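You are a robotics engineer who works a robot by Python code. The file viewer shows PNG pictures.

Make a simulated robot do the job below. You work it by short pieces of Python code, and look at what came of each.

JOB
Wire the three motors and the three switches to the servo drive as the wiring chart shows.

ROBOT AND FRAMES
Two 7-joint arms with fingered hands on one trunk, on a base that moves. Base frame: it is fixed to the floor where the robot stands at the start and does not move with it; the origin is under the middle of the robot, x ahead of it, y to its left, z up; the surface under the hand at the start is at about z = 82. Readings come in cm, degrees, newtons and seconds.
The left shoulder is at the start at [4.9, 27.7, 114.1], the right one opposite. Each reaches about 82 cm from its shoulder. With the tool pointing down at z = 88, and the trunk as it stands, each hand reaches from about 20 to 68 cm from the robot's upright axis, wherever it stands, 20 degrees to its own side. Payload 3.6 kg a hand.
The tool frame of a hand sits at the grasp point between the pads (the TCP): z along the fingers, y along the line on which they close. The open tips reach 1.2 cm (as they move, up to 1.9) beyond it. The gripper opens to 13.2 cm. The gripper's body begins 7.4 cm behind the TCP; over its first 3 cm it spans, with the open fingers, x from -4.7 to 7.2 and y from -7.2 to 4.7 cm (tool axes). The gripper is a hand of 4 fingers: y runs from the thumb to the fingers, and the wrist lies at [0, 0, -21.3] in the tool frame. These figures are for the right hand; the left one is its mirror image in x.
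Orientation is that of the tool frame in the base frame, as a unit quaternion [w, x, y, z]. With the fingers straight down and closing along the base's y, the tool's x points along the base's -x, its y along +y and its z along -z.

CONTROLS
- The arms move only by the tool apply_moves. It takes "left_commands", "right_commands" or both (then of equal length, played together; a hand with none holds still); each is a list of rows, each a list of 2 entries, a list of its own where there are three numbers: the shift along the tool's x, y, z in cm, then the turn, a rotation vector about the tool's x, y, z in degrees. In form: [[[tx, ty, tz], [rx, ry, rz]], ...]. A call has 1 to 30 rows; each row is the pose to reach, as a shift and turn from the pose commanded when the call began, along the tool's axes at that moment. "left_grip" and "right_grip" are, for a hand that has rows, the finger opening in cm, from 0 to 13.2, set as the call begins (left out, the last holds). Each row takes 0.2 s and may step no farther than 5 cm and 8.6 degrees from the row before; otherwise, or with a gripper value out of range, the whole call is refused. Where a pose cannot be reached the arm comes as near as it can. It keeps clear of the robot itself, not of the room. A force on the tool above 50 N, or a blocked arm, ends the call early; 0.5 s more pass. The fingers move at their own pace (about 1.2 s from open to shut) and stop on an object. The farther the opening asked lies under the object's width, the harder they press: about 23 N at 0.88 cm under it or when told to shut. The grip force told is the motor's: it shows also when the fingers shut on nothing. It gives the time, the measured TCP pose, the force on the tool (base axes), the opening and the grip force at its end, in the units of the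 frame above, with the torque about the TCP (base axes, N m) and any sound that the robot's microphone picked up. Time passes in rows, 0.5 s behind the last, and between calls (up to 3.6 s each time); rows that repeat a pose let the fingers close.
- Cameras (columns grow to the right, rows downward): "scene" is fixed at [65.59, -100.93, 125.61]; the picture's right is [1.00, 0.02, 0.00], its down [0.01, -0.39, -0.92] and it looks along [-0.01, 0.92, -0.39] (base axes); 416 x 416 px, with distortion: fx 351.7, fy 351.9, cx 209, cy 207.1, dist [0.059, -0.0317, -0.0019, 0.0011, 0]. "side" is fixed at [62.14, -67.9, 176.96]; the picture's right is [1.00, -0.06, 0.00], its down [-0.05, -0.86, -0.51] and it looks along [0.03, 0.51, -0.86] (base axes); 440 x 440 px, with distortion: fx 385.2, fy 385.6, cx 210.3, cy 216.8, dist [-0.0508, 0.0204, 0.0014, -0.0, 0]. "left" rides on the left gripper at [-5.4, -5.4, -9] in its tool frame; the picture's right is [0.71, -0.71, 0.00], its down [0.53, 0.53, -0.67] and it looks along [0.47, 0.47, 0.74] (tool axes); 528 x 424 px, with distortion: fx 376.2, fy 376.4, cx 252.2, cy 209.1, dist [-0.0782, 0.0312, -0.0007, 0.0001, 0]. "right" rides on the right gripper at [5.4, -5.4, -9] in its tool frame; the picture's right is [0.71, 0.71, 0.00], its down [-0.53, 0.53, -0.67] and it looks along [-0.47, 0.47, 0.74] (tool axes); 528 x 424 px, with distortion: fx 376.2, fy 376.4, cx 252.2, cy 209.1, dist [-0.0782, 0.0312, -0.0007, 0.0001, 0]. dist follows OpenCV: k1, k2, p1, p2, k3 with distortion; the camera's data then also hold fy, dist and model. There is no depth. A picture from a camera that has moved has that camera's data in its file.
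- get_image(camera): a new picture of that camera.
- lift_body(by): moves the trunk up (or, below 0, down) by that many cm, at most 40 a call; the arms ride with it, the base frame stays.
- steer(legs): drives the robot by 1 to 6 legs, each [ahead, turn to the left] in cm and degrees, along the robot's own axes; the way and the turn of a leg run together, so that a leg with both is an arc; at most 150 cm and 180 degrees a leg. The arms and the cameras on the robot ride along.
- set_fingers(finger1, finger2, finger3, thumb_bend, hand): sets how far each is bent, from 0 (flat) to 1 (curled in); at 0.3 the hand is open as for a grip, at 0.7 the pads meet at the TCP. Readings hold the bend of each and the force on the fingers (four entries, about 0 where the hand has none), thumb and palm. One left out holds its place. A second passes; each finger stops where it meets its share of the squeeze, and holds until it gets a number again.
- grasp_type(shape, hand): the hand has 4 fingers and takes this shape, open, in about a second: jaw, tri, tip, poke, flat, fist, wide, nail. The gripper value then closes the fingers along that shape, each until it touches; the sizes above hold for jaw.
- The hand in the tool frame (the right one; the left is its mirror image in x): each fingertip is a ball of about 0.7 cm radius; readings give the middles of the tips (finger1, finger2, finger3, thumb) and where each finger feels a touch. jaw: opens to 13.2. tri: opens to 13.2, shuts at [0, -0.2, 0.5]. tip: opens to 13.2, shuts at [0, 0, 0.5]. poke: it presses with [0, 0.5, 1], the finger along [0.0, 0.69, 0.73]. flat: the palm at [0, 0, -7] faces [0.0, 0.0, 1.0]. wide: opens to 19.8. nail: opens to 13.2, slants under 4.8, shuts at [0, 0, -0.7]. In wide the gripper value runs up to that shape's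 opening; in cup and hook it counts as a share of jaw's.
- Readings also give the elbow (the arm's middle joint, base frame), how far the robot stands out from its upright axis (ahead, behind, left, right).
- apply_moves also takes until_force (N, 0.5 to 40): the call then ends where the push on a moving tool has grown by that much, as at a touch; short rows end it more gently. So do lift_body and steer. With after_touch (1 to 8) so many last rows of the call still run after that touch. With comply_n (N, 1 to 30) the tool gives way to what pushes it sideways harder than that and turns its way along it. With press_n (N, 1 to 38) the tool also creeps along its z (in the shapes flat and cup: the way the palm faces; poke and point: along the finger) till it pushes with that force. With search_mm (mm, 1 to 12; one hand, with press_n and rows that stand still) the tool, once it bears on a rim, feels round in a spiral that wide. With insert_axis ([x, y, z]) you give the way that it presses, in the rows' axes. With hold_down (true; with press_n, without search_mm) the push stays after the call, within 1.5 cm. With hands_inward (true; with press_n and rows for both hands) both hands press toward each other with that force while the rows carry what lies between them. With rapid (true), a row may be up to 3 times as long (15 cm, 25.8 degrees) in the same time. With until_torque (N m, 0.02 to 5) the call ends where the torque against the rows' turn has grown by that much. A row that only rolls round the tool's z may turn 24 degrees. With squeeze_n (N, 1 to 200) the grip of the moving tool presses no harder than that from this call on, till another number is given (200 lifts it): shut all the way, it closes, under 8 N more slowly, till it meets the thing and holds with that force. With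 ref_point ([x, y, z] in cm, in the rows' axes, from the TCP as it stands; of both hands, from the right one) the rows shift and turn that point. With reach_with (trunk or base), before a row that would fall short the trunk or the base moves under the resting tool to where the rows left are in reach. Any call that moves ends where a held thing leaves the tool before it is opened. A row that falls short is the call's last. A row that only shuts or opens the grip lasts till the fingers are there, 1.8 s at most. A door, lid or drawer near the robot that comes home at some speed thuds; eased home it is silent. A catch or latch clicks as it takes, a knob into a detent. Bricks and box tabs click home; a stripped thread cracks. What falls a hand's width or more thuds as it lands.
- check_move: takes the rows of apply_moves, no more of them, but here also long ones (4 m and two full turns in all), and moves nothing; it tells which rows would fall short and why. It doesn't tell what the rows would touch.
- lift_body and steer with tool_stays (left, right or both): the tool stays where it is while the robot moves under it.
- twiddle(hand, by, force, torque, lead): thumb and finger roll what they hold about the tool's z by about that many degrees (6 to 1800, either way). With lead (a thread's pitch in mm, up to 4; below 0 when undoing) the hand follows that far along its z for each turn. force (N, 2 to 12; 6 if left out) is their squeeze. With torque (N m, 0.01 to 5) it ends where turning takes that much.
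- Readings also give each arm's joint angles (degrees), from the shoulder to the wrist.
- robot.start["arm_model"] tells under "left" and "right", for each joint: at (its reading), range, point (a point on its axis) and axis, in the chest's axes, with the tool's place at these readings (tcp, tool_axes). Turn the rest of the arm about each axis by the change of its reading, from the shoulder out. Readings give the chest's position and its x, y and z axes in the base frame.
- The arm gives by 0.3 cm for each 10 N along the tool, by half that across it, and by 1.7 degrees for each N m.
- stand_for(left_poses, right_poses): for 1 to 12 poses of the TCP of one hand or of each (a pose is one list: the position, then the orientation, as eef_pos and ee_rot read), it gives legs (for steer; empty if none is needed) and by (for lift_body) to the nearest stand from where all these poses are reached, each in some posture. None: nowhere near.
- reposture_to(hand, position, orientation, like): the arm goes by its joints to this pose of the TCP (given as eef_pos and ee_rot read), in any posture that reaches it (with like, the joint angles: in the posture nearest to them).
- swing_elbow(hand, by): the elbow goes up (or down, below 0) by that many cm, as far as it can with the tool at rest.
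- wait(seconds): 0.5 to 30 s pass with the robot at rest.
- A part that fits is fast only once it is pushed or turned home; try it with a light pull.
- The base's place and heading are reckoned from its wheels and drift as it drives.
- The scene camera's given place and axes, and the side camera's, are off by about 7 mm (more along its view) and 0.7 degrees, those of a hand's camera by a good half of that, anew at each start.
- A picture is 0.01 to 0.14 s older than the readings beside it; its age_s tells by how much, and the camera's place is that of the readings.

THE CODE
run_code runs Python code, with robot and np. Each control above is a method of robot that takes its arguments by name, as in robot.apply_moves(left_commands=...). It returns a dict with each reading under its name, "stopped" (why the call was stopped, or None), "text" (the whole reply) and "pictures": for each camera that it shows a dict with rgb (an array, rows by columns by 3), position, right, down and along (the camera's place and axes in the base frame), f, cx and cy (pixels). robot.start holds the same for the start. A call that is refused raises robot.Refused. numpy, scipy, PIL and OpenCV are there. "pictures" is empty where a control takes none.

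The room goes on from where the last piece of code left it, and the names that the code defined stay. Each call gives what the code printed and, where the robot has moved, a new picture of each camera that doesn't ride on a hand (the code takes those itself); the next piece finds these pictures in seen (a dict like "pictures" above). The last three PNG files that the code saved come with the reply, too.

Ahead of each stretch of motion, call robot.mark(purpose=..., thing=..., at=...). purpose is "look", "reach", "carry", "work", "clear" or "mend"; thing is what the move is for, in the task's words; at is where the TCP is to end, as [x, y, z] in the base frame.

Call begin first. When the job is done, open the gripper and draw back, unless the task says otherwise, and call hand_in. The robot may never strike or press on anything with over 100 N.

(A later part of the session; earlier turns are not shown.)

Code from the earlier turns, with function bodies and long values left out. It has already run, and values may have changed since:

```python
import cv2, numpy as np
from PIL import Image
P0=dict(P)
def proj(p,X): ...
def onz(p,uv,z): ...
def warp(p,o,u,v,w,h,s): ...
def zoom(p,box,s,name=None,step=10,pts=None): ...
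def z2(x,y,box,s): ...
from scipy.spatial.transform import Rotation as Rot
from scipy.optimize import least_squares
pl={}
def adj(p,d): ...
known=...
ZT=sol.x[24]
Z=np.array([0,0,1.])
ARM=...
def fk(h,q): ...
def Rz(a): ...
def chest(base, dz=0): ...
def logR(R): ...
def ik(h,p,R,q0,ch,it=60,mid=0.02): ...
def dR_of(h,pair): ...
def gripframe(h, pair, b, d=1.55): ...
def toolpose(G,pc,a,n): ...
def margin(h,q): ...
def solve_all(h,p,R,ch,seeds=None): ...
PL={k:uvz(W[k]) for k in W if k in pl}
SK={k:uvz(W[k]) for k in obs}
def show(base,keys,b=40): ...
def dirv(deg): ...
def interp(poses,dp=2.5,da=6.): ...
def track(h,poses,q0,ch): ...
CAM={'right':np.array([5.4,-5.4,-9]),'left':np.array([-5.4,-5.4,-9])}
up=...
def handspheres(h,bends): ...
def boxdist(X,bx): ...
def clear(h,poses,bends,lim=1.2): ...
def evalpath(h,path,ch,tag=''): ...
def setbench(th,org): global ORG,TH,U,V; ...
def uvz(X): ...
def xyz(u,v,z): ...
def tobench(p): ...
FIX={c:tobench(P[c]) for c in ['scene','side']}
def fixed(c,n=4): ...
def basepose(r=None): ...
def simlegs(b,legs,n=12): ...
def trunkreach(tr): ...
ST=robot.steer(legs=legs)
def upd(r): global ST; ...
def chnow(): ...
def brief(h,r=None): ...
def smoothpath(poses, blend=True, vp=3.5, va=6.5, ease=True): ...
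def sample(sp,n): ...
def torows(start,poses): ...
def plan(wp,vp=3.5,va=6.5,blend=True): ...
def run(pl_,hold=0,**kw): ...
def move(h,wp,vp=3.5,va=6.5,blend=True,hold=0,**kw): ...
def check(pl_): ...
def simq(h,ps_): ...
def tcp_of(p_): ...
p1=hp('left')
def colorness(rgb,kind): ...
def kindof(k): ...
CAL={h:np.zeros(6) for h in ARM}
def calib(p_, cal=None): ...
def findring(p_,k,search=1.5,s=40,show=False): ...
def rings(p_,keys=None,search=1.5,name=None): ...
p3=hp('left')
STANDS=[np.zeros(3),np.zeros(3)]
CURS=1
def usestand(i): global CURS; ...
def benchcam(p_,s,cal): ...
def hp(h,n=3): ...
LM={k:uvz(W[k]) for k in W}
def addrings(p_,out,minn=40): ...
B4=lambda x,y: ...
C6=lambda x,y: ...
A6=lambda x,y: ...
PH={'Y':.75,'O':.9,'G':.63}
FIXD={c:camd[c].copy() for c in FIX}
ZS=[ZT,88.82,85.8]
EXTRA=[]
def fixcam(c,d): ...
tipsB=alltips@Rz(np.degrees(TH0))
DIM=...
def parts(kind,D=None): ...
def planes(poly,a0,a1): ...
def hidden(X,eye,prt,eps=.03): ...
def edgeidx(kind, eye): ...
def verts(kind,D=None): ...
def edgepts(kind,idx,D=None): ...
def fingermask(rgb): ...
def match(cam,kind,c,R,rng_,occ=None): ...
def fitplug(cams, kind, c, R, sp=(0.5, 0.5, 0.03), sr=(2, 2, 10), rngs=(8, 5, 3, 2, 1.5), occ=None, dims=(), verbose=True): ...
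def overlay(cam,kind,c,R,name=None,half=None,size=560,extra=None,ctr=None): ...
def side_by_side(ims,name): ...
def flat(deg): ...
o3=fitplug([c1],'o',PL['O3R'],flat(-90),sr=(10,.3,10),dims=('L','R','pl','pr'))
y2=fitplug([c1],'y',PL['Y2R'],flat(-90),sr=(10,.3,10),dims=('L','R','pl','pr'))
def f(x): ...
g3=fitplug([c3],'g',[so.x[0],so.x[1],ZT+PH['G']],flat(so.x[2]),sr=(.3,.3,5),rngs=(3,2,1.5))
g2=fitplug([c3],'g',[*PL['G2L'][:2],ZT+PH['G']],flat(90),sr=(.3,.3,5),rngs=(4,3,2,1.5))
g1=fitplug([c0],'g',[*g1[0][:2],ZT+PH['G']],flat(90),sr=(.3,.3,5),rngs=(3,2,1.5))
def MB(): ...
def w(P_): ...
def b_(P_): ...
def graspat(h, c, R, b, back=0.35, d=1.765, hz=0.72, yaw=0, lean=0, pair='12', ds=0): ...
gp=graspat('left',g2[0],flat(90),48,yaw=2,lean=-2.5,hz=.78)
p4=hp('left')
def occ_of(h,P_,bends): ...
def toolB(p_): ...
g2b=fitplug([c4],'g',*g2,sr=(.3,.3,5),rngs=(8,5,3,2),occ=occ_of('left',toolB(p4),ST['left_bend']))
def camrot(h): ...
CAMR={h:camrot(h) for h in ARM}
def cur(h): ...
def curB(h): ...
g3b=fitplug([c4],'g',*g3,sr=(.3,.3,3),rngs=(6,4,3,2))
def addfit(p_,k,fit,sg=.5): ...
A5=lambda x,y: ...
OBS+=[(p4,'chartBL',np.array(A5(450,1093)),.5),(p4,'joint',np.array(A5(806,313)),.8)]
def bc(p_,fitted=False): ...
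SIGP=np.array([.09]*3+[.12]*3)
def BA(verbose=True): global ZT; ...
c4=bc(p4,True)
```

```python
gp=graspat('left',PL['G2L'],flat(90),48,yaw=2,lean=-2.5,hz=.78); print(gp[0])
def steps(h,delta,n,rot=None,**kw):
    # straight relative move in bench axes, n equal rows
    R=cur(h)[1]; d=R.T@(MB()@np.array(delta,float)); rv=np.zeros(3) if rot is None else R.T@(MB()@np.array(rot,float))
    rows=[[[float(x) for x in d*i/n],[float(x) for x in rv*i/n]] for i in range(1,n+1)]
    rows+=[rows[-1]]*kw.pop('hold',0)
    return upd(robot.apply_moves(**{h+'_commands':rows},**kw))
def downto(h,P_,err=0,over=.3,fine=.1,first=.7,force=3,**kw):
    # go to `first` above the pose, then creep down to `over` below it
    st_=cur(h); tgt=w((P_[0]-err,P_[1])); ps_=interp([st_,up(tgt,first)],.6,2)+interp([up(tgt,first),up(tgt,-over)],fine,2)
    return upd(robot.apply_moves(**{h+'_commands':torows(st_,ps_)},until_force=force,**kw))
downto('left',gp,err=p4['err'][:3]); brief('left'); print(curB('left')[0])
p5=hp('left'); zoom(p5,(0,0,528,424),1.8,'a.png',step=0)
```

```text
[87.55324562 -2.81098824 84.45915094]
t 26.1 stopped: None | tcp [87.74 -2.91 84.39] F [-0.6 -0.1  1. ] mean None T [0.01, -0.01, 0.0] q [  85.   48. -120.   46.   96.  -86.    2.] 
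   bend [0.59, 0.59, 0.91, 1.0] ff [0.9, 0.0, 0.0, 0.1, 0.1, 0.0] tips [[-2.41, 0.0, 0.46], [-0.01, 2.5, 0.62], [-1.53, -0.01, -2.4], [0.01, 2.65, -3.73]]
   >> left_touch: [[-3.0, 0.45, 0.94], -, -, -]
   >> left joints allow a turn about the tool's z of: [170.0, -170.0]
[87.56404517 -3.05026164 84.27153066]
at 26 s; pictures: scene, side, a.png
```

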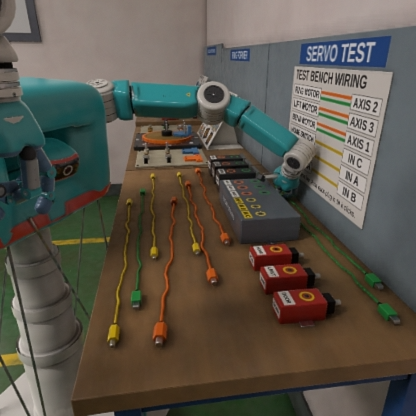

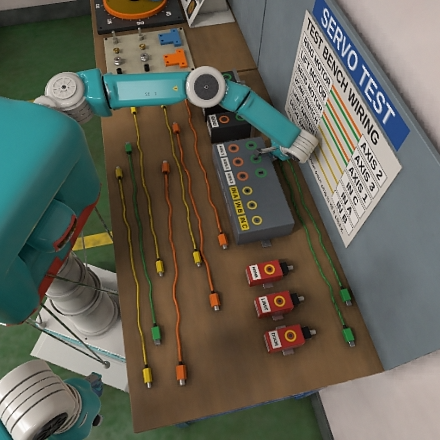

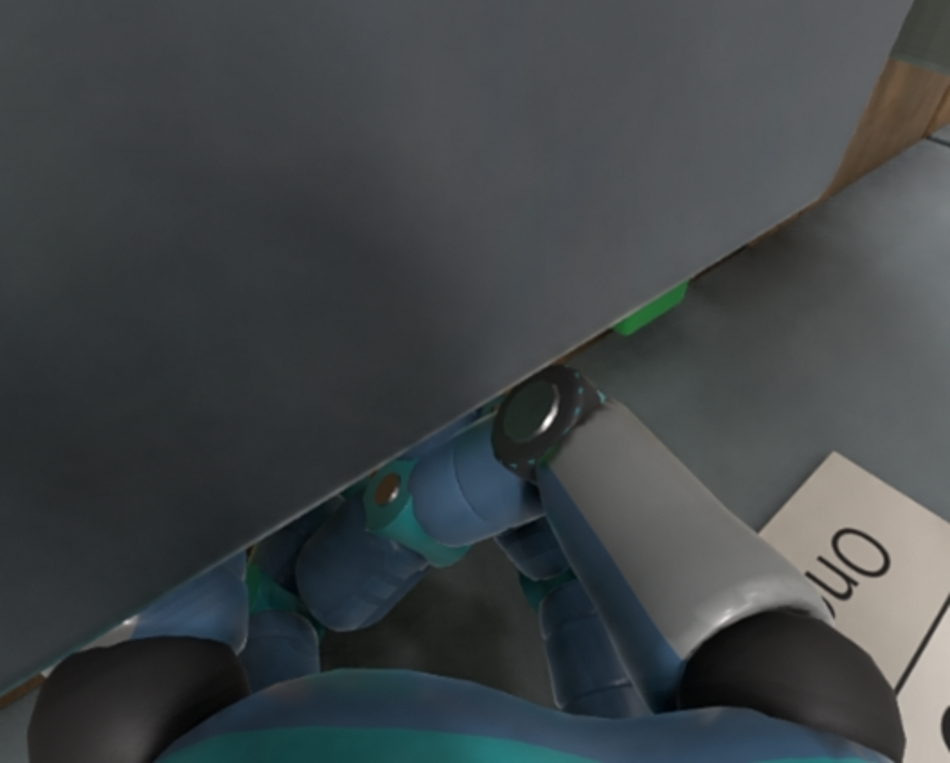

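```python
upd(robot.set_fingers(hand='left',finger1=0.7,finger2=0.7)); brief('left')
upd(robot.wait(seconds=0.5)); brief('left'); print(ST['left_finger_force'])
```

```text
t 27.9 stopped: None | tcp [87.61 -2.79 84.29] F [ 0.2 -1.4  1.8] mean [ 0.2 -0.3  1.2] T [-0.03, -0.01, -0.01] q [  85.   48. -120.   46.   96.  -86.    2.] 
   bend [0.61, 0.61, 0.9, 1.0] ff [3.2, 3.2, 0.0, 0.0, 0.1, 0.1] tips [[-2.13, -0.04, 0.69], [0.03, 1.82, 0.98], [-1.45, 0.01, -2.33], [0.04, 2.51, -3.82]]
   >> left_touch: [[-1.74, 0.3, 0.88], [-0.31, 1.44, 0.99], -, -]
t 28.4 stopped: None | tcp [87.61 -2.8  84.29] F [ 0.3 -1.2  2.7] mean [ 0.3 -1.2  1.7] T [-0.01, 0.0, -0.03] q [  85.   48. -120.   46.   96.  -86.    2.] 
   bend [0.61, 0.61, 0.9, 1.0] ff [3.3, 3.4, 0.1, 0.1, 0.0, 0.0] tips [[-2.13, -0.04, 0.69], [0.03, 1.82, 0.98], [-1.47, -0.03, -2.38], [0.04, 2.51, -3.82]]
   >> left_touch: [[-1.85, 0.29, 0.75], [-0.34, 1.5, 0.9], -, -]
3.6
at 28 s; pictures: scene, side
```

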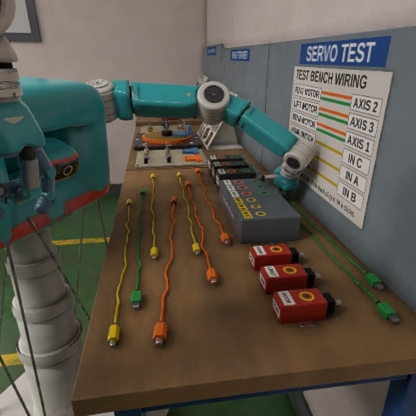

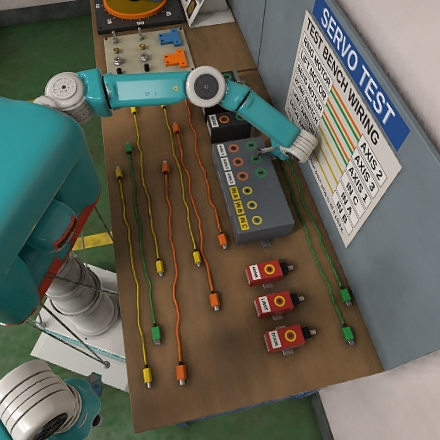

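```python
upd(robot.set_fingers(hand='left',finger1=0.8,finger2=0.8)); brief('left'); print(ST['left_finger_force'])
```

```text
t 29.4 stopped: None | tcp [87.59 -2.81 84.31] F [-0.6 -2.3  2.6] mean [-0.1 -1.4  2.3] T [-0.06, 0.03, 0.03] q [  85.   48. -120.   46.   96.  -86.    2.] 
   bend [0.61, 0.62, 0.9, 1.0] ff [9.4, 7.4, 0.0, 0.1, 0.0, 0.0] tips [[-2.0, -0.04, 0.83], [0.04, 1.7, 0.88], [-1.5, 0.03, -2.3], [0.04, 2.51, -3.82]]
   >> left_touch: [[-1.81, 0.3, 1.04], [-0.29, 1.38, 0.93], -, -]
8.9
at 29 s; pictures: scene, side
```

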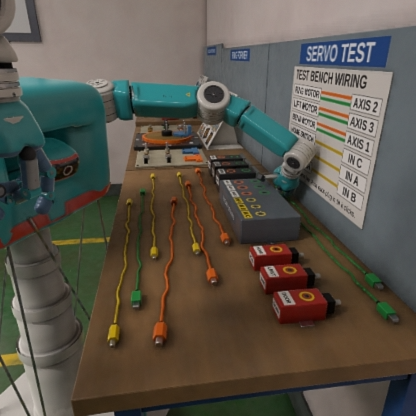

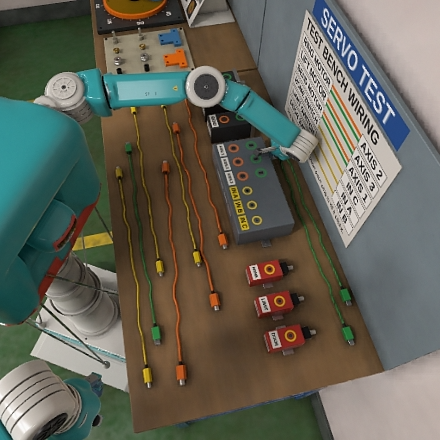

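```python
robot.mark(purpose='carry',thing='green lead, first plug, to AXIS 3',at=list(map(float,xyz(*SK['A3g'])+3*Z)))
c_=curB('left'); gpA=c_
move('left',[w(up(c_,8)),w((c_[0]+[-1.5,-1,13],c_[1]))],vp=1.5); brief('left')
p6=hp('left'); c6=bc(p6); T6=toolB(p6)
inh=(gpA[1].T@(PL['G2L']-gpA[0]),gpA[1].T@flat(90)); print(inh[0])
pred=(T6[0]+T6[1]@inh[0],T6[1]@inh[1])
side_by_side([overlay(c6,'g',*pred,size=636),zoom(p6,(0,0,528,424),1.5,step=0)],'a.png')
zoom(fixed('scene'),(240,110,340,220),6,'b.png')
```

```text
t 31.9 stopped: None | tcp [86.2  -3.85 97.28] F [-0.3 -0.8 -0.3] mean None T [0.02, -0.04, 0.02] q [ 103.   57. -124.   60.   98.  -96.    2.] 
   bend [0.6, 0.62, 0.9, 1.0] ff [6.0, 6.0, 0.1, 0.0, 0.0, 0.0] tips [[-2.14, 0.0, 0.9], [0.04, 1.7, 0.88], [-1.5, 0.03, -2.3], [0.06, 2.51, -3.78]]
   >> left_touch: [[-1.79, 0.24, 0.8], [-0.28, 1.45, 0.89], -, -]
   >> left joints allow a turn about the tool's z of: [170.0, -170.0]
[-0.96467814  0.95518868  0.72539305]
at 32 s; pictures: scene, side, a.png, b.png
```

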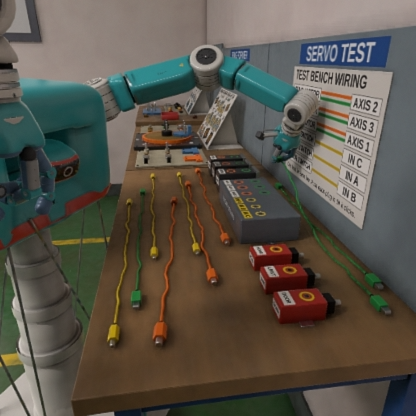

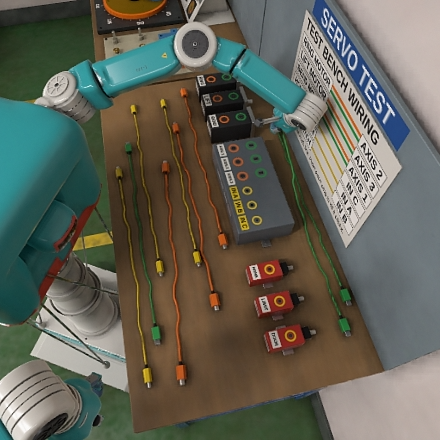

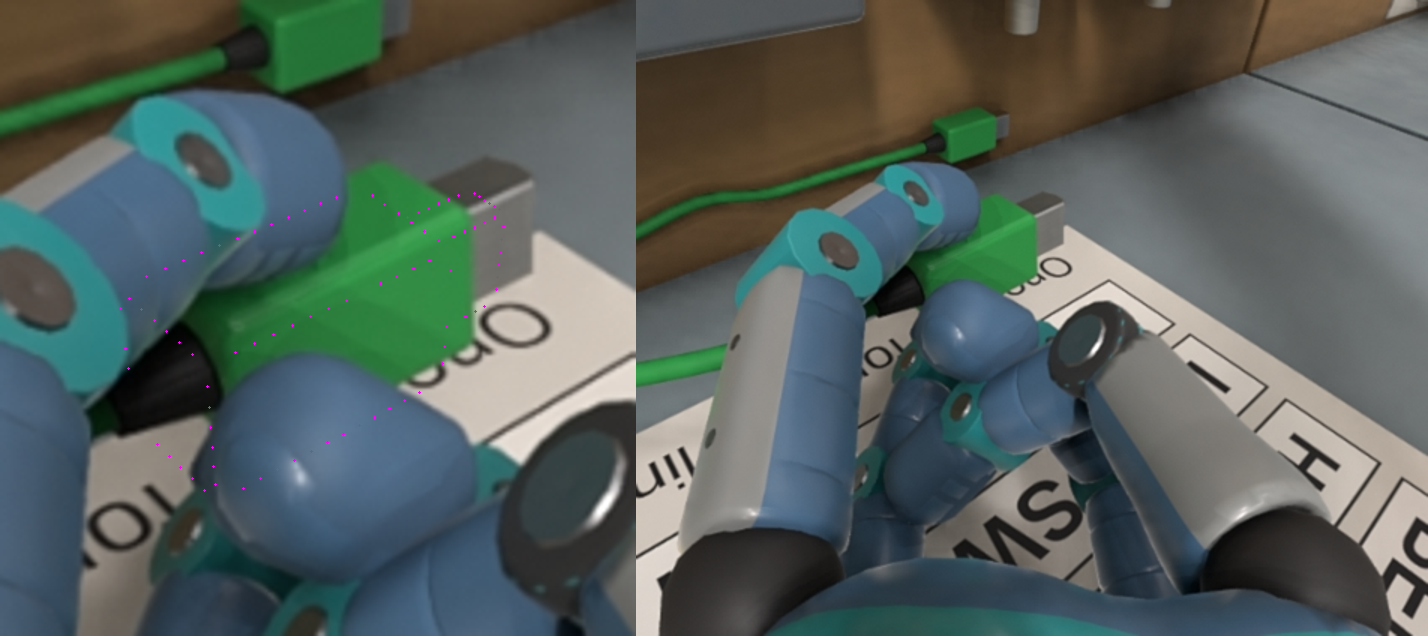

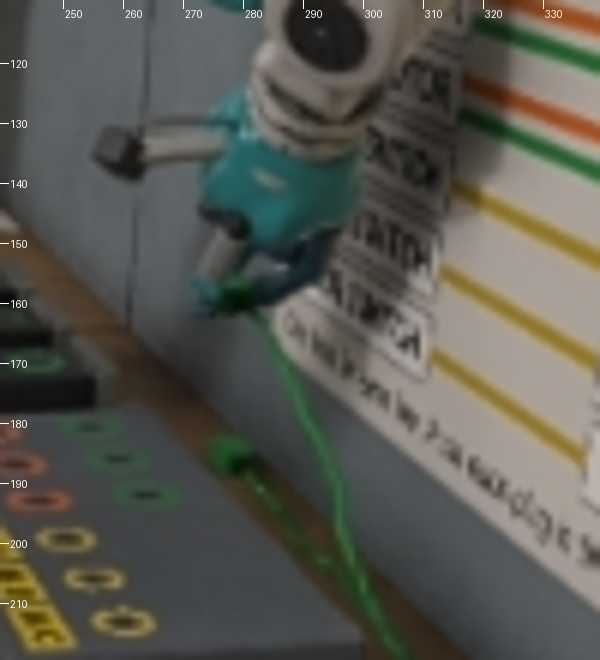

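```python
def toolcam(p_):
    h=p_['hand']; q=dict(p_); q.pop('cache',None); q['position']=CAM[h].copy()
    for i,k in enumerate(['right','down','along']): q[k]=CAMR[h][i].copy()
    return adj(q,CAL[h])
def occ_tool(h,bends):
    nm,C_,r_=handspheres(h,bends); k=[i for i,n in enumerate(nm) if n[0] in 'ft' and C_[i][2]<-.9]
    return C_[k],r_[k]+.05
t6=toolcam(p6)
# start from hand-picked corners
box=None
uv0=proj(c6,pred[0]+.4*pred[1][:,0])[0]; half=int(3.2*376/((pred[0]-c6['position'])@c6['along'])); s=636/(2*half); bx=(int(uv0[0])-half,int(uv0[1])-half)
Q=lambda x,y:z2(x,y,bx,s)
pts=[((1,1,1),Q(472,208)),((1,-1,1),Q(476,342)),((1,1,-1),Q(382,157)),((-1,1,1),Q(232,326))]
pp=[((1,1),Q(531,178)),((-1,1),Q(533,271)),((1,-1),Q(487,155))]
def f(x):
    c=inh[0]+inh[1]@x[:3]; R=inh[1]@Rot.from_rotvec(np.radians(x[3:6])).as_matrix(); D=DIM['g']; r=[]
    for sg,uv in pts: r+=list(proj(t6,c+R@(np.array(sg)*[D['L']/2,D['w'],D['h']]))[0]-uv)
    for sg,uv in pp: r+=list(proj(t6,c+R@np.array([D['L']/2+D['pl'],sg[0]*D['pw'],sg[1]*D['ph']]))[0]-uv)
    return np.array(r)
so=least_squares(f,np.zeros(6)); print(so.x.round(2),so.fun.round(1))
i0=(inh[0]+inh[1]@so.x[:3],inh[1]@Rot.from_rotvec(np.radians(so.x[3:6])).as_matrix())
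i1=fitplug([t6],'g',*i0,sp=(.4,.4,.4),sr=(6,6,6),rngs=(5,3,2,2),occ=occ_tool('left',ST['left_bend']))
tm=np.array([[-1.79,.24,.8],[-.28,1.45,.89]])
print('touch in plug frame',(tm-i1[0])@i1[1],'rot vs pick',np.degrees(logR(inh[1].T@i1[1])).round(1),'shift',((i1[0]-inh[0])@inh[1]).round(2))
overlay(t6,'g',*i1,name='a.png',size=900)
```

```text
[ 0.47  0.11 -0.09 -5.96 -1.04  2.67] [ 0.5 -0.2  0.3  1.   0.1  0.9 -0.3 -0.1 -0.8 -1.1 -1.5 -1.2  1.7  0.7]
fit g d [ 0.12 -0.14 -0.2  -2.96 -4.03  0.31] sd [0.07 0.07 0.08 1.32 1.05 0.84] n [(55, 88)] rms 0.54
touch in plug frame [[-0.56872816  1.11936013  0.34867291]
 [-0.38401639 -0.8020095   0.18582237]] rot vs pick [-8.8 -5.1  3.2] shift [ 0.6  -0.04 -0.27]
at 32 s; pictures: a.png
```

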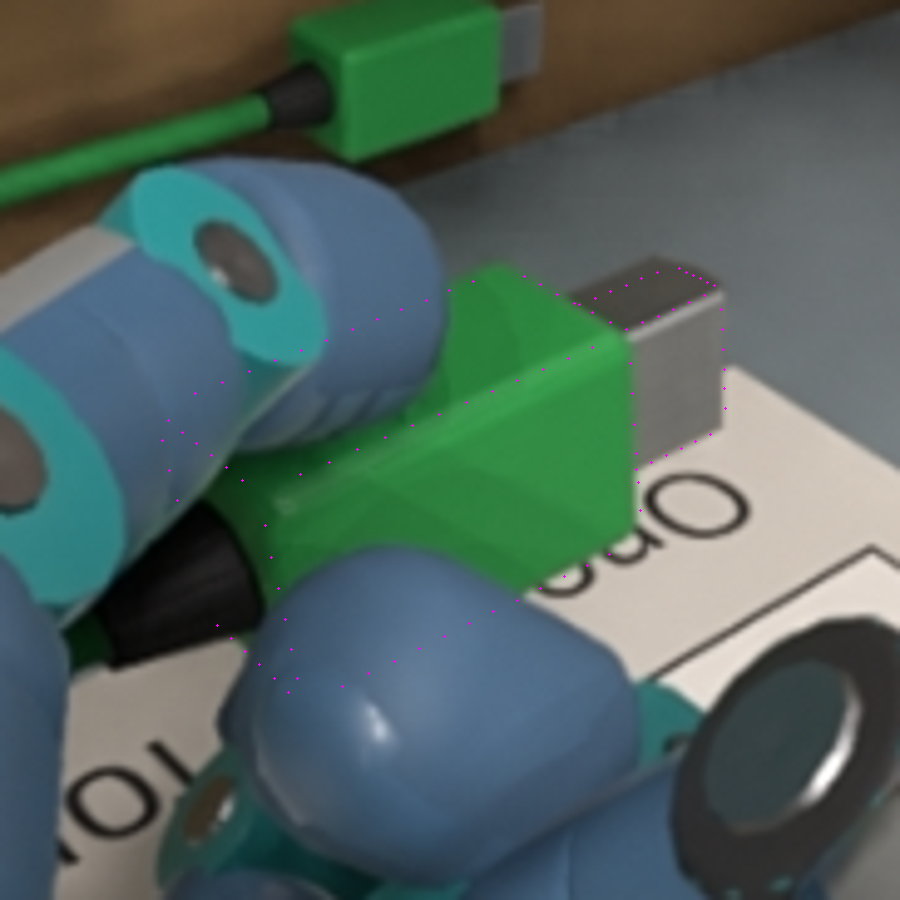

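```python
def jointdims(kind,insts,dims,rngs=(3,2,2,1.5)):
    # insts: (cam,c,R,sp,sr,occ,ontable)
    n=len(insts); x=np.zeros(6*n+len(dims)); D0=dict(DIM[kind])
    def ps(i,x):
        c0,R0=insts[i][1:3]; y=x[6*i:6*i+6]; c=c0+R0@y[:3]
        if insts[i][6] and 'h' in dims: c=c+Z*x[6*n+dims.index('h')]
        return c,R0@Rot.from_rotvec(np.radians(y[3:])).as_matrix()
    for rg in rngs:
        ms=[match(it[0],kind,*ps(i,x),rg*max(1,18/((ps(i,x)[0]-it[0]['position'])@it[0]['along'])),it[5]) for i,it in enumerate(insts)]
        def f(x):
            D=dict(D0); r=[]
            for k,d in zip(dims,x[6*n:]): D[k]+=d
            for i,(it,(idx,rs,_)) in enumerate(zip(insts,ms)):
                c,R=ps(i,x); X,_=edgepts(kind,[idx[e[0]] for e in rs],D); uv=proj(it[0],X@R.T+c)
                e=((uv-np.array([e[1] for e in rs]))*np.array([e[2] for e in rs])).sum(1); s=max(.5,rg/4)
                r+=[np.sign(e)*np.sqrt(2*np.log1p((e/s)**2/2))*s/1.2*np.array([e_[3] for e_ in rs]),x[6*i:6*i+3]/it[3],x[6*i+3:6*i+6]/it[4]]
            return np.concatenate(r+[x[6*n:]/.1])
        so=least_squares(f,x); x=so.x
        for k,d in zip(dims,x[6*n:]): DIM[kind][k]=round(float(D0[k]+d),3)
    print(DIM[kind],np.sqrt(np.diag(np.linalg.inv(so.jac.T@so.jac)))[6*n:].round(3)); print(x[:6*n].reshape(-1,6).round(2))
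    return [ps(i,x) for i in range(n)]
DIM['g'].update(ph=.35,pw=.6)
tb=(np.array([.3,.3,.12]),np.array([.3,.3,3]),None,True); c3=bc(p3); c4=bc(p4); c6=bc(p6); c0=bc(P0['left'])
ff=lambda cam,k:fitplug([cam],'g',PL[k],flat(90),sr=(.3,.3,3),rngs=(5,3,2),verbose=False)
insts=[(cam,*ff(cam,k))+tb for cam,k in [(c3,'G3L'),(c3,'G2L'),(c4,'G3L'),(c6,'G3L'),(c0,'G1L')]]+[(t6,*i0,np.array([.4,.4,.4]),np.array([6,6,6]),occ_tool('left',ST['left_bend']),False)]
fits=jointdims('g',insts,('L','w','h','pl','pw','ph'))
i1=fits[-1]
print('touch in plug frame',(tm-i1[0])@i1[1],'rot vs pick',np.degrees(logR(inh[1].T@i1[1])).round(1),'shift',((i1[0]-inh[0])@inh[1]).round(2))
side_by_side([overlay(t6,'g',*i1,size=700),overlay(c6,'g',*fits[3],size=700)],'a.png')
```

```text
{'L': 2.953, 'w': 0.875, 'h': 0.67, 'pl': 1.184, 'pw': 0.603, 'ph': 0.373} [0.025 0.01  0.014 0.026 0.011 0.017]
[[ 0.02 -0.02  0.02 -0.05 -0.07  0.49]
 [ 0.01 -0.05  0.03  0.01 -0.01  1.1 ]
 [ 0.03 -0.04  0.01 -0.05 -0.04  0.56]
 [ 0.02 -0.03  0.01 -0.05 -0.04  0.55]
 [ 0.03  0.02 -0.02 -0.01  0.03 -0.26]
 [ 0.15 -0.15 -0.19 -1.45 -1.41  0.51]]
touch in plug frame [[-0.60195366  1.13668016  0.29017379]
 [-0.41849937 -0.78893402  0.18695292]] rot vs pick [-7.4 -2.5  3.2] shift [ 0.63 -0.04 -0.27]
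at 32 s; pictures: a.png
```

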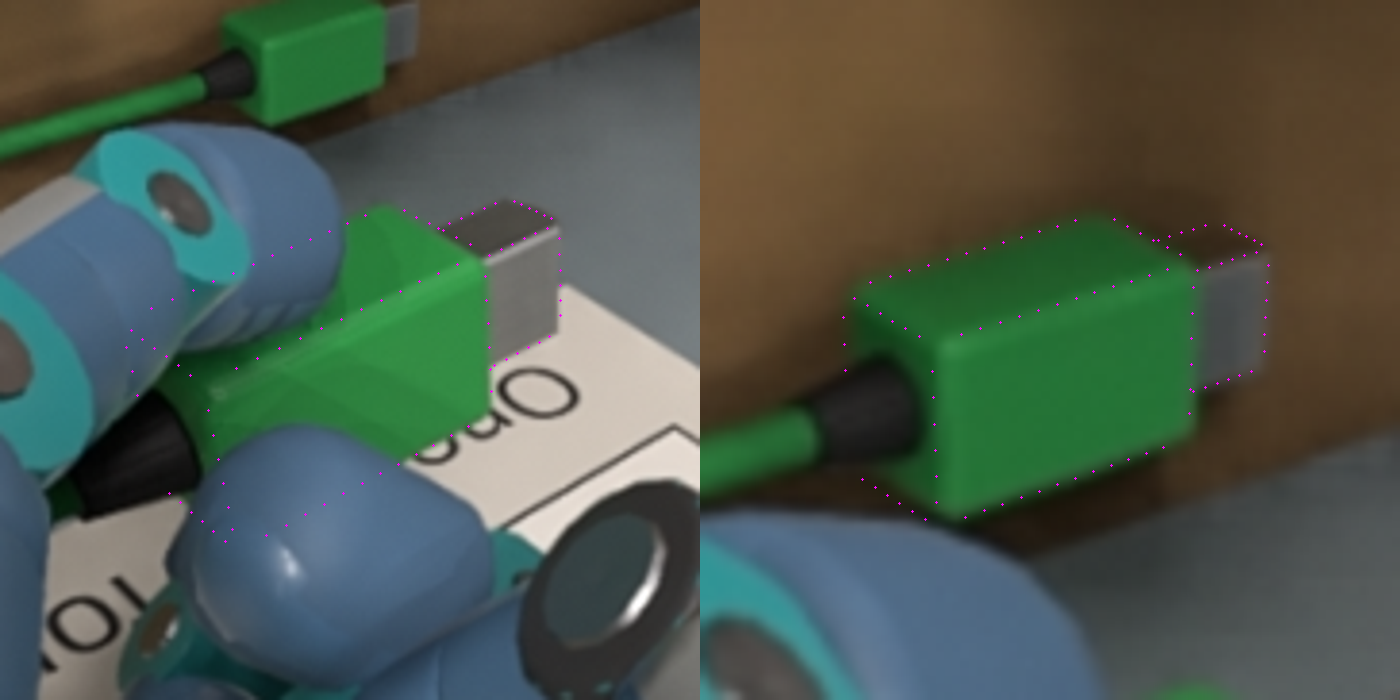

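```python
DIM['g'].update(L=2.96,w=.875,h=.675,pl=1.2,pw=.6,ph=.37); PH['G']=.7
INH={}
def tipof(kind,P_): return P_[0]+P_[1][:,0]*(DIM[kind]['L']/2+DIM[kind]['pl'])
def insertpose(h,kind,sk,ndeg,above,off=(0,0,0)):
    # tool pose (bench) that stands the held plug upright with its pin tip `above` over the socket
    c,Rp=INH[h]; n=np.array([np.cos(np.radians(ndeg)),np.sin(np.radians(ndeg)),0]); a=-Z
    R=np.c_[a,np.cross(n,a),n]@Rp.T
    return SK[sk]+above*Z+np.array(off)-R@tipof(kind,(c,Rp)),R
rayd=(i1[0]-t6['position']); rayd/=np.linalg.norm(rayd)
INH['left']=(i1[0]-.15*rayd,i1[1])
hov=insertpose('left','g','A3g',90,1.5); print(hov[0],'wrist',hov[0]-21.3*hov[1][:,2],'cam',hov[0]+hov[1]@CAM['left'])
pl_=plan({'left':[w(up(hov,3)),w(hov)]},vp=1.5,va=6); simq('left',pl_['left']); print(clear('left',pl_['left'],ST['left_bend'],2.5))
print('low tip',min(uvz(p_+R_@tipof('g',INH['left']))[2] for p_,R_ in pl_['left']))
print(clear('left',[w(insertpose('left','g','A3g',90,-1.2))],ST['left_bend'],2.5))
run(pl_); brief('left')
p7=hp('left'); t7=toolcam(p7); c7=bc(p7)
i2=fitplug([t7],'g',*i1,sp=(.3,.3,.3),sr=(4,4,4),rngs=(6,4,3,2),occ=occ_tool('left',ST['left_bend']))
o7=rings(p7,search=.8)
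side_by_side([overlay(t7,'g',*i2,size=636,half=130),zoom(p7,(0,0,528,424),1.5,step=0)],'a.png')
```

```text
[ 78.78570729 -13.76857093  92.95565094] wrist [ 79.9567792    2.67274183 106.44645615] cam [71.67420394 -6.15707884 98.50648045]
left rows 19 end q [ 38.  86. -45.  87. 140. -55. -31.] err 0.00 margin 18 elbow min z 112 end [ 57.  19. 112.]
{('wrist', 'wall'): 2.4, ('palm', 'wall'): 2.47}
low tip 90.32152867292095
{('f3', 'drive'): 1.12, ('f2tip', 'drive'): 1.49, ('f1tip', 'drive'): 1.6, ('th', 'drive'): 1.6, ('f2', 'drive'): 2.25, ('f1', 'drive'): 2.35}
t 36.4 stopped: None | tcp [ 78.81 -13.63  93.06] F [ 0.1  0.6 -0.9] mean None T [0.05, 0.04, 0.01] q [ 70.  92. -89.  88. 160. -49. -45.] 
   bend [0.6, 0.62, 0.9, 1.0] ff [6.1, 6.0, 0.1, 0.0, 0.0, 0.0] tips [[-2.14, 0.0, 0.9], [0.04, 1.7, 0.88], [-1.5, 0.03, -2.3], [0.04, 2.49, -3.75]]
   >> left_touch: [[-1.75, 0.32, 0.73], [-0.31, 1.43, 0.95], -, -]
   >> left joints allow a turn about the tool's z of: [140.0, -220.0]
fit g d [ 0.03 -0.03 -0.09  3.1  -2.41  0.8 ] sd [0.06 0.07 0.08 1.37 0.88 0.87] n [(64, 88)] rms 0.47
A2g [ 0.15 -0.11] n 72 r 1.36 w 0.49 rms 0.013
A3g [ 0.1  -0.09] n 67 r 1.35 w 0.49 rms 0.017
at 36 s; pictures: scene, side, a.png
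```

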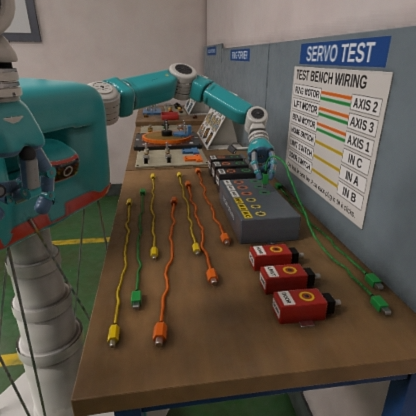

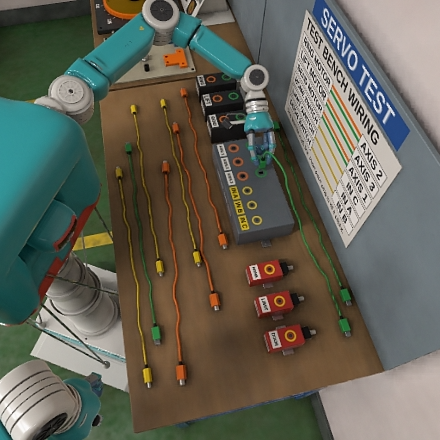

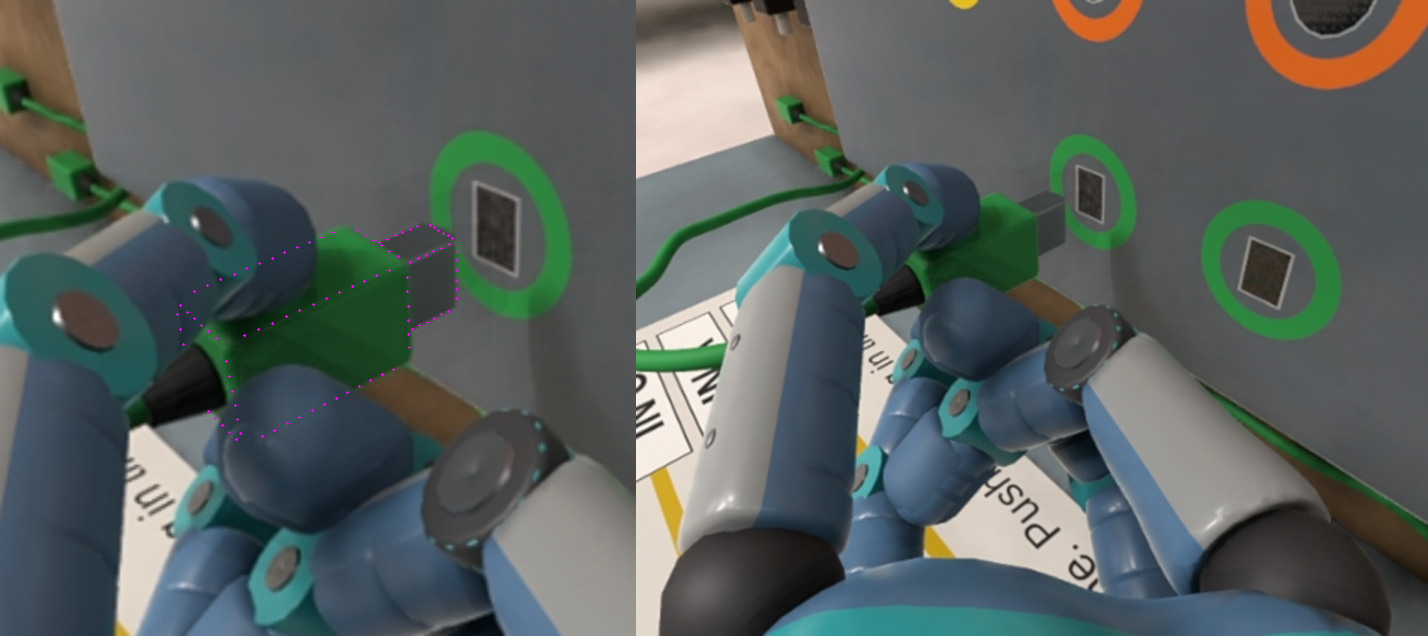

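```python
addrings(p7,o7); BA(2)
c7=bc(p7,True); t7=toolcam(p7)
def toolB(p_,fitted=False):
    P_=b_(tcp_of(p_))
    if fitted and 'err' in p_:
        e=p_['err']; Rd=Rot.from_rotvec(np.radians(e[3:])).as_matrix(); cp=P_[0]+P_[1]@(CAM[p_['hand']]+CAL[p_['hand']][:3])
        P_=(cp+e[:3]+Rd@(P_[0]-cp),Rd@P_[1])
    return P_
def comp(A_,B_): return A_[0]+A_[1]@B_[0],A_[1]@B_[1]
T7=toolB(p7,True); t6=toolcam(p6)
i2=fitplug([t6,t7],'g',*i1,sp=(.3,.3,.3),sr=(4,4,4),rngs=(4,3,2),occ=occ_tool('left',ST['left_bend']))
pw=comp(T7,i2); print('tip-socket',(tipof('g',pw)-SK['A3g']).round(2),'axis',pw[1][:,0].round(3),'s',pw[1][:,1].round(3),'touch',((tm-i2[0])@i2[1]).round(2))
sc=fixed('scene',8); sd=fixed('side',8)
circ=lambda k,r_:np.array([SK[k]+[r_*np.cos(a),r_*np.sin(a),0] for a in np.arange(24)*np.pi/12])
side_by_side([overlay(sc,'g',*pw,half=18,size=560,extra=circ('A3g',1.35)),overlay(sd,'g',*pw,half=18,size=560,extra=circ('A3g',1.35)),overlay(c7,'g',*pw,half=75,size=560,ctr=tipof('g',pw),extra=np.array([SK['A3g']+[a*.675,b*.45,0] for a in(-1,1) for b in(-1,1)]))],'a.png')
im=warp(c7,SK['A2g']+[2,2,0],[0,-1,0],[-1,0,0],4,4,120); Image.fromarray(im).save('b.png')
```

```text
cost 31.4 calL [-0.17 -0.12 -0.3  -0.12  0.27 -0.09] +- [0.1  0.09 0.09 0.14 0.15 0.2 ] 
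calR [-0.79  0.18  0.18 -0.14  0.07 -0.22] +- [0.18 0.16 0.17 0.14 0.17 0.18] 
z [82.09 88.85 85.85] [0.1  0.08 0.11] stand [ 0.28 -0.02  0.66]
fit g d [ 0.04 -0.02 -0.04 -0.28 -1.08  0.88] sd [0.05 0.05 0.06 0.84 0.73 0.65] n [(61, 88), (63, 88)] rms 0.45
tip-socket [0.08 0.13 1.37] axis [-0.017  0.022 -1.   ] s [-1.    -0.002  0.017] touch [[-0.62  1.17  0.34]
 [-0.47 -0.76  0.23]]
at 36 s; pictures: a.png, b.png
```

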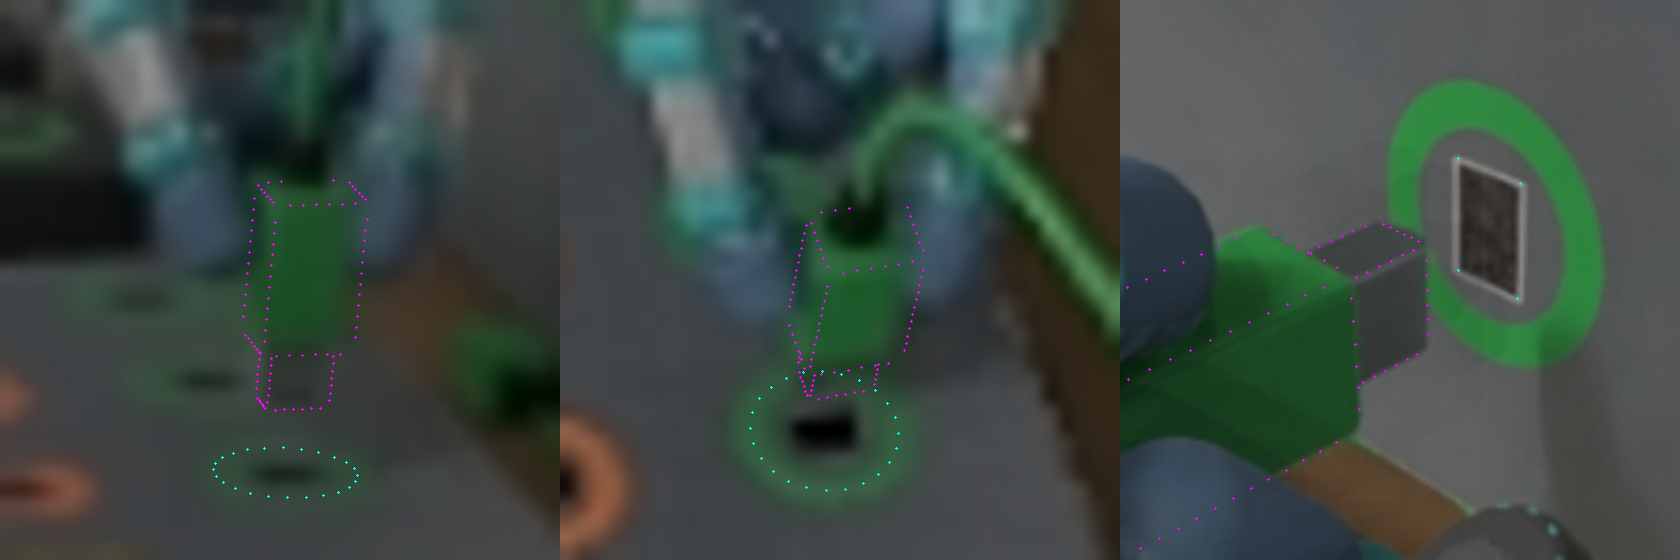

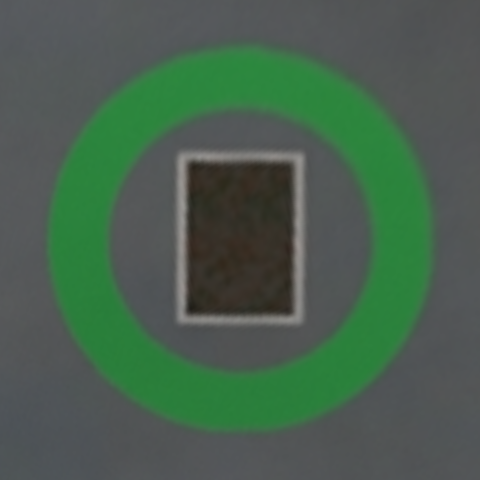

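```python
upd(robot.set_fingers(hand='left',finger1=0.92,finger2=0.92)); brief('left'); print(ST['left_finger_force'])
p8=hp('left'); t8=toolcam(p8)
i3=fitplug([t8],'g',*i2,sp=(.2,.2,.2),sr=(3,3,3),rngs=(8,5,3,2),occ=occ_tool('left',ST['left_bend']))
i7=fitplug([t7],'g',*i2,sp=(.2,.2,.2),sr=(3,3,3),rngs=(3,2),occ=occ_tool('left',ST['left_bend']))
side_by_side([overlay(t7,'g',*i7,size=600,half=110,ctr=i2[0]),overlay(t8,'g',*i3,size=600,half=110,ctr=i2[0])],'a.png')
```

```text
t 37.4 stopped: None | tcp [ 78.83 -13.62  93.01] F [-1.5  0.8 -1.1] mean [ 0.5  0.1 -0.2] T [0.0, -0.03, -0.02] q [ 70.  92. -89.  88. 160. -49. -45.] 
   bend [0.6, 0.63, 0.9, 1.0] ff [7.8, 7.9, 0.0, 0.0, 0.0, 0.1] tips [[-2.14, 0.0, 0.9], [-0.02, 1.56, 0.83], [-1.5, 0.03, -2.3], [0.04, 2.49, -3.75]]
   >> left_touch: [[-1.81, 0.26, 0.91], [-0.22, 1.29, 0.9], -, -]
7.9
fit g d [ 0.02  0.01 -0.01  1.26 -2.1  -0.39] sd [0.05 0.06 0.07 1.26 0.99 0.92] n [(62, 88)] rms 0.42
fit g d [ 0.02 -0.01 -0.04  2.24 -1.05  0.13] sd [0.05 0.06 0.07 1.37 0.94 0.89] n [(64, 87)] rms 0.46
at 37 s; pictures: scene, side, a.png
```

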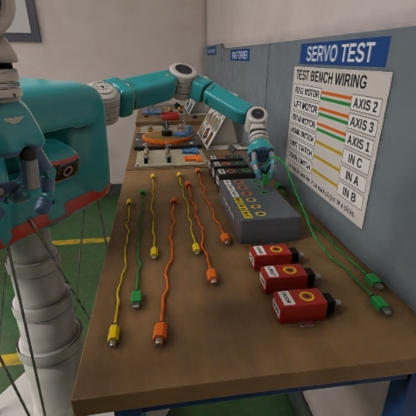

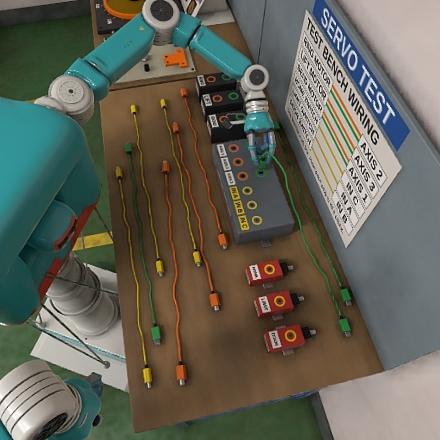

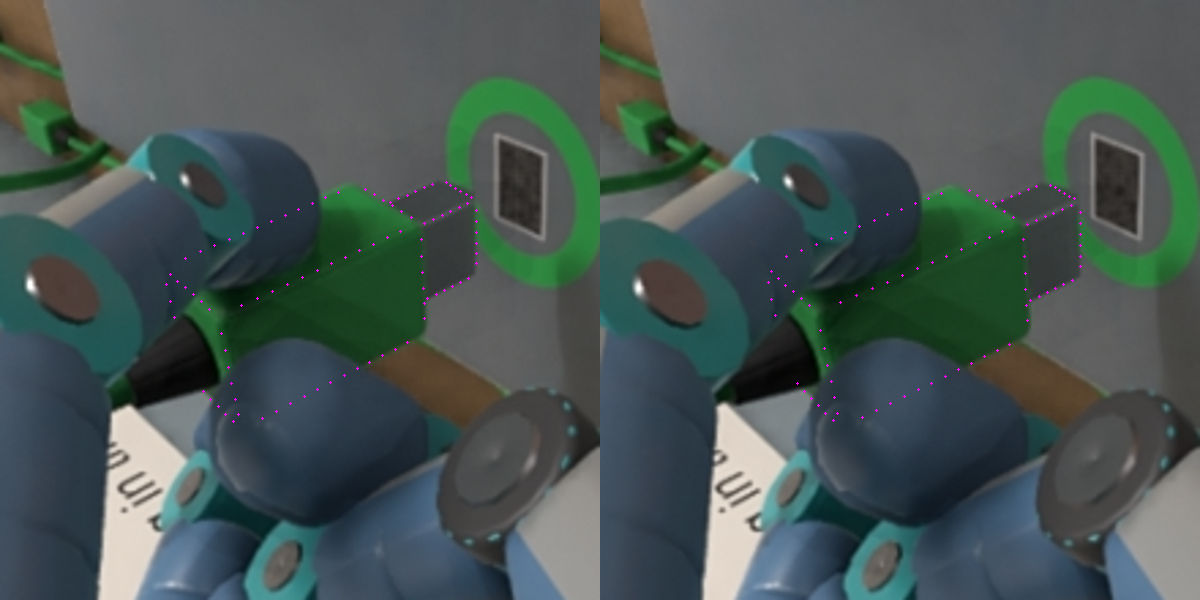

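```python
def ringrel(p_,sk,others=()):
    # socket centre in the picture's own (noisy) bench terms; depth from the ring size where it is well seen
    d=findring(calib(p_),sk,.8); X=uvz(d['X']); print('  ring',sk,(X-SK[sk]).round(2),'n',d['n'],'r %.3f rms %.3f'%(d['r'],d['rms'])); return X,d
X8,d8=ringrel(p8,'A3g'); T8=toolB(p8); rayd=tipof('g',i3)-t8['position']; rayd/=np.linalg.norm(rayd)
INH['left']=(i3[0]-.1*rayd,i3[1]); pw=comp(T8,INH['left']); e=tipof('g',pw)-X8; print('tip-hole',e.round(2),'axis',pw[1][:,0].round(3),'s',pw[1][:,1].round(3),'ray',(T8[1]@rayd).round(2))
robot.mark(purpose='work',thing='green plug into AXIS 3',at=list(map(float,w(insertpose('left','g','A3g',90,-1.2))[0])))
steps('left',[-e[0],-e[1],.3-e[2]],4,hold=1); brief('left')
p9=hp('left'); t9=toolcam(p9); c9=bc(p9); X9,d9=ringrel(p9,'A3g')
i4=fitplug([t9],'g',*i3,sp=(.05,.05,.05),sr=(1,1,1),rngs=(3,2),occ=occ_tool('left',ST['left_bend']))
pw=comp(toolB(p9),(i4[0]-.1*rayd,i4[1])); print('tip-hole',(tipof('g',pw)-X9).round(2))
overlay(c9,'g',*pw,half=60,size=720,ctr=tipof('g',pw),name='a.png',extra=np.array([X9+[a*.64,b*.44,0] for a in(-1,1) for b in(-1,1)]))
```

```text
ring A3g [ 0.06 -0.01  0.  ] n 65 r 1.354 rms 0.016
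tip-hole [0.06 0.31 1.37] axis [-0.01   0.059 -0.998] s [-1.     0.021  0.011] ray [ 0.49 -0.65 -0.59]
t 38.7 stopped: None | tcp [ 78.55 -14.07  91.9 ] F [-0.5 -0.3  0.6] mean None T [0.02, 0.04, -0.02] q [ 62.  90. -80.  88. 157. -48. -43.] 
   bend [0.6, 0.63, 0.9, 1.0] ff [7.9, 7.8, 0.1, 0.0, 0.0, 0.0] tips [[-2.14, 0.0, 0.9], [-0.02, 1.56, 0.83], [-1.5, 0.03, -2.3], [-0.03, 2.55, -3.71]]
   >> left_touch: [[-1.89, 0.26, 0.89], [-0.28, 1.32, 0.96], -, -]
   >> left joints allow a turn about the tool's z of: [140.0, -220.0]
  ring A3g [ 0.08 -0.21  0.  ] n 58 r 1.370 rms 0.022
fit g d [-0.   -0.   -0.    0.1   0.02  0.02] sd [0.02 0.03 0.03 0.81 0.61 0.63] n [(58, 89)] rms 0.38
tip-hole [-0.19 -0.03  0.35]
at 39 s; pictures: scene, side, a.png
```

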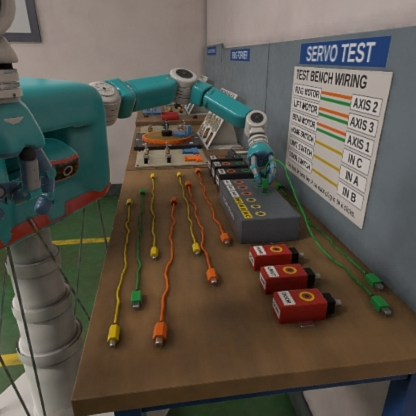

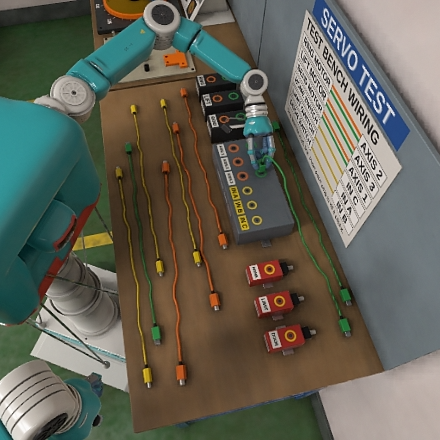

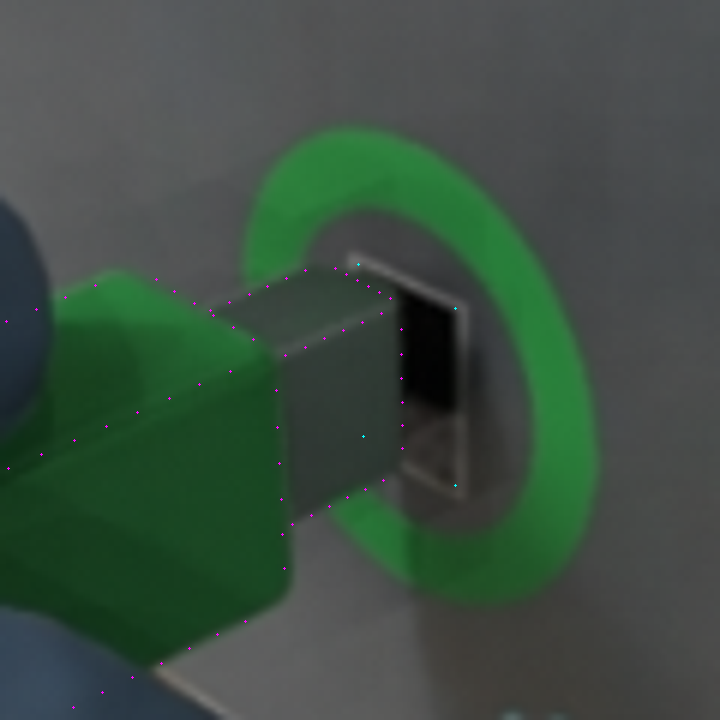

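```python
def rel(h,deltas,**kw):
    R=cur(h)[1]; rows=[[[float(x) for x in R.T@(MB()@np.array(d,float))],[0,0,0]] for d in deltas]
    return upd(robot.apply_moves(**{h+'_commands':rows},**kw))
rel('left',[[.14,.09,-.03]]*2+[[.14,.09,-.03-.1*i] for i in range(1,11)],until_force=2); brief('left')
p10=hp('left'); t10=toolcam(p10); c10=bc(p10)
i5=fitplug([t10],'g',*i4,sp=(.15,.15,.15),sr=(3,3,3),rngs=(5,3,2),occ=occ_tool('left',ST['left_bend']))
X10,d10=ringrel(p10,'A3g')
pw=comp(toolB(p10),(i5[0]-.1*rayd,i5[1])); print('tip-hole',(tipof('g',pw)-X10).round(2))
overlay(c10,'g',*pw,half=70,size=720,ctr=X10,name='a.png',extra=np.array([X10+[a*.64,b*.44,0] for a in(-1,1) for b in(-1,1)]))
```

```text
t 41.2 stopped: stopped in row 10 (left hand): the force on the tool changed by as much as was asked; the commanded pose now lies on the row's line, as far along as the tool got | tcp [ 78.85 -13.92  91.28] F [0.3 0.5 2. ] mean None T [-0.01, 0.01, 0.0] q [ 52.  88. -68.  86. 152. -50. -40.] 
   bend [0.6, 0.63, 0.91, 1.0] ff [7.4, 7.5, 0.1, 0.1, 0.1, 0.0] tips [[-2.14, 0.0, 0.9], [-0.02, 1.56, 0.83], [-1.55, 0.02, -2.43], [-0.03, 2.55, -3.71]]
   >> left_touch: [[-1.8, 0.32, 0.88], [-0.25, 1.32, 0.9], -, -]
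   >> left joints allow a turn about the tool's z of: [150.0, -220.0]
   >> stopped in row 10 (left hand): the force on the tool changed by as much as was asked; the commanded pose now lies on the row's line, as far along as the tool got
fit g d [-0.03 -0.02 -0.03 -0.77  3.65 -2.12] sd [0.06 0.07 0.08 1.32 0.91 0.8 ] n [(54, 87)] rms 0.48
  ring A3g [-0.07 -0.01  0.  ] n 58 r 1.356 rms 0.017
tip-hole [ 0.2  -0.2  -0.31]
at 41 s; pictures: scene, side, a.png
```

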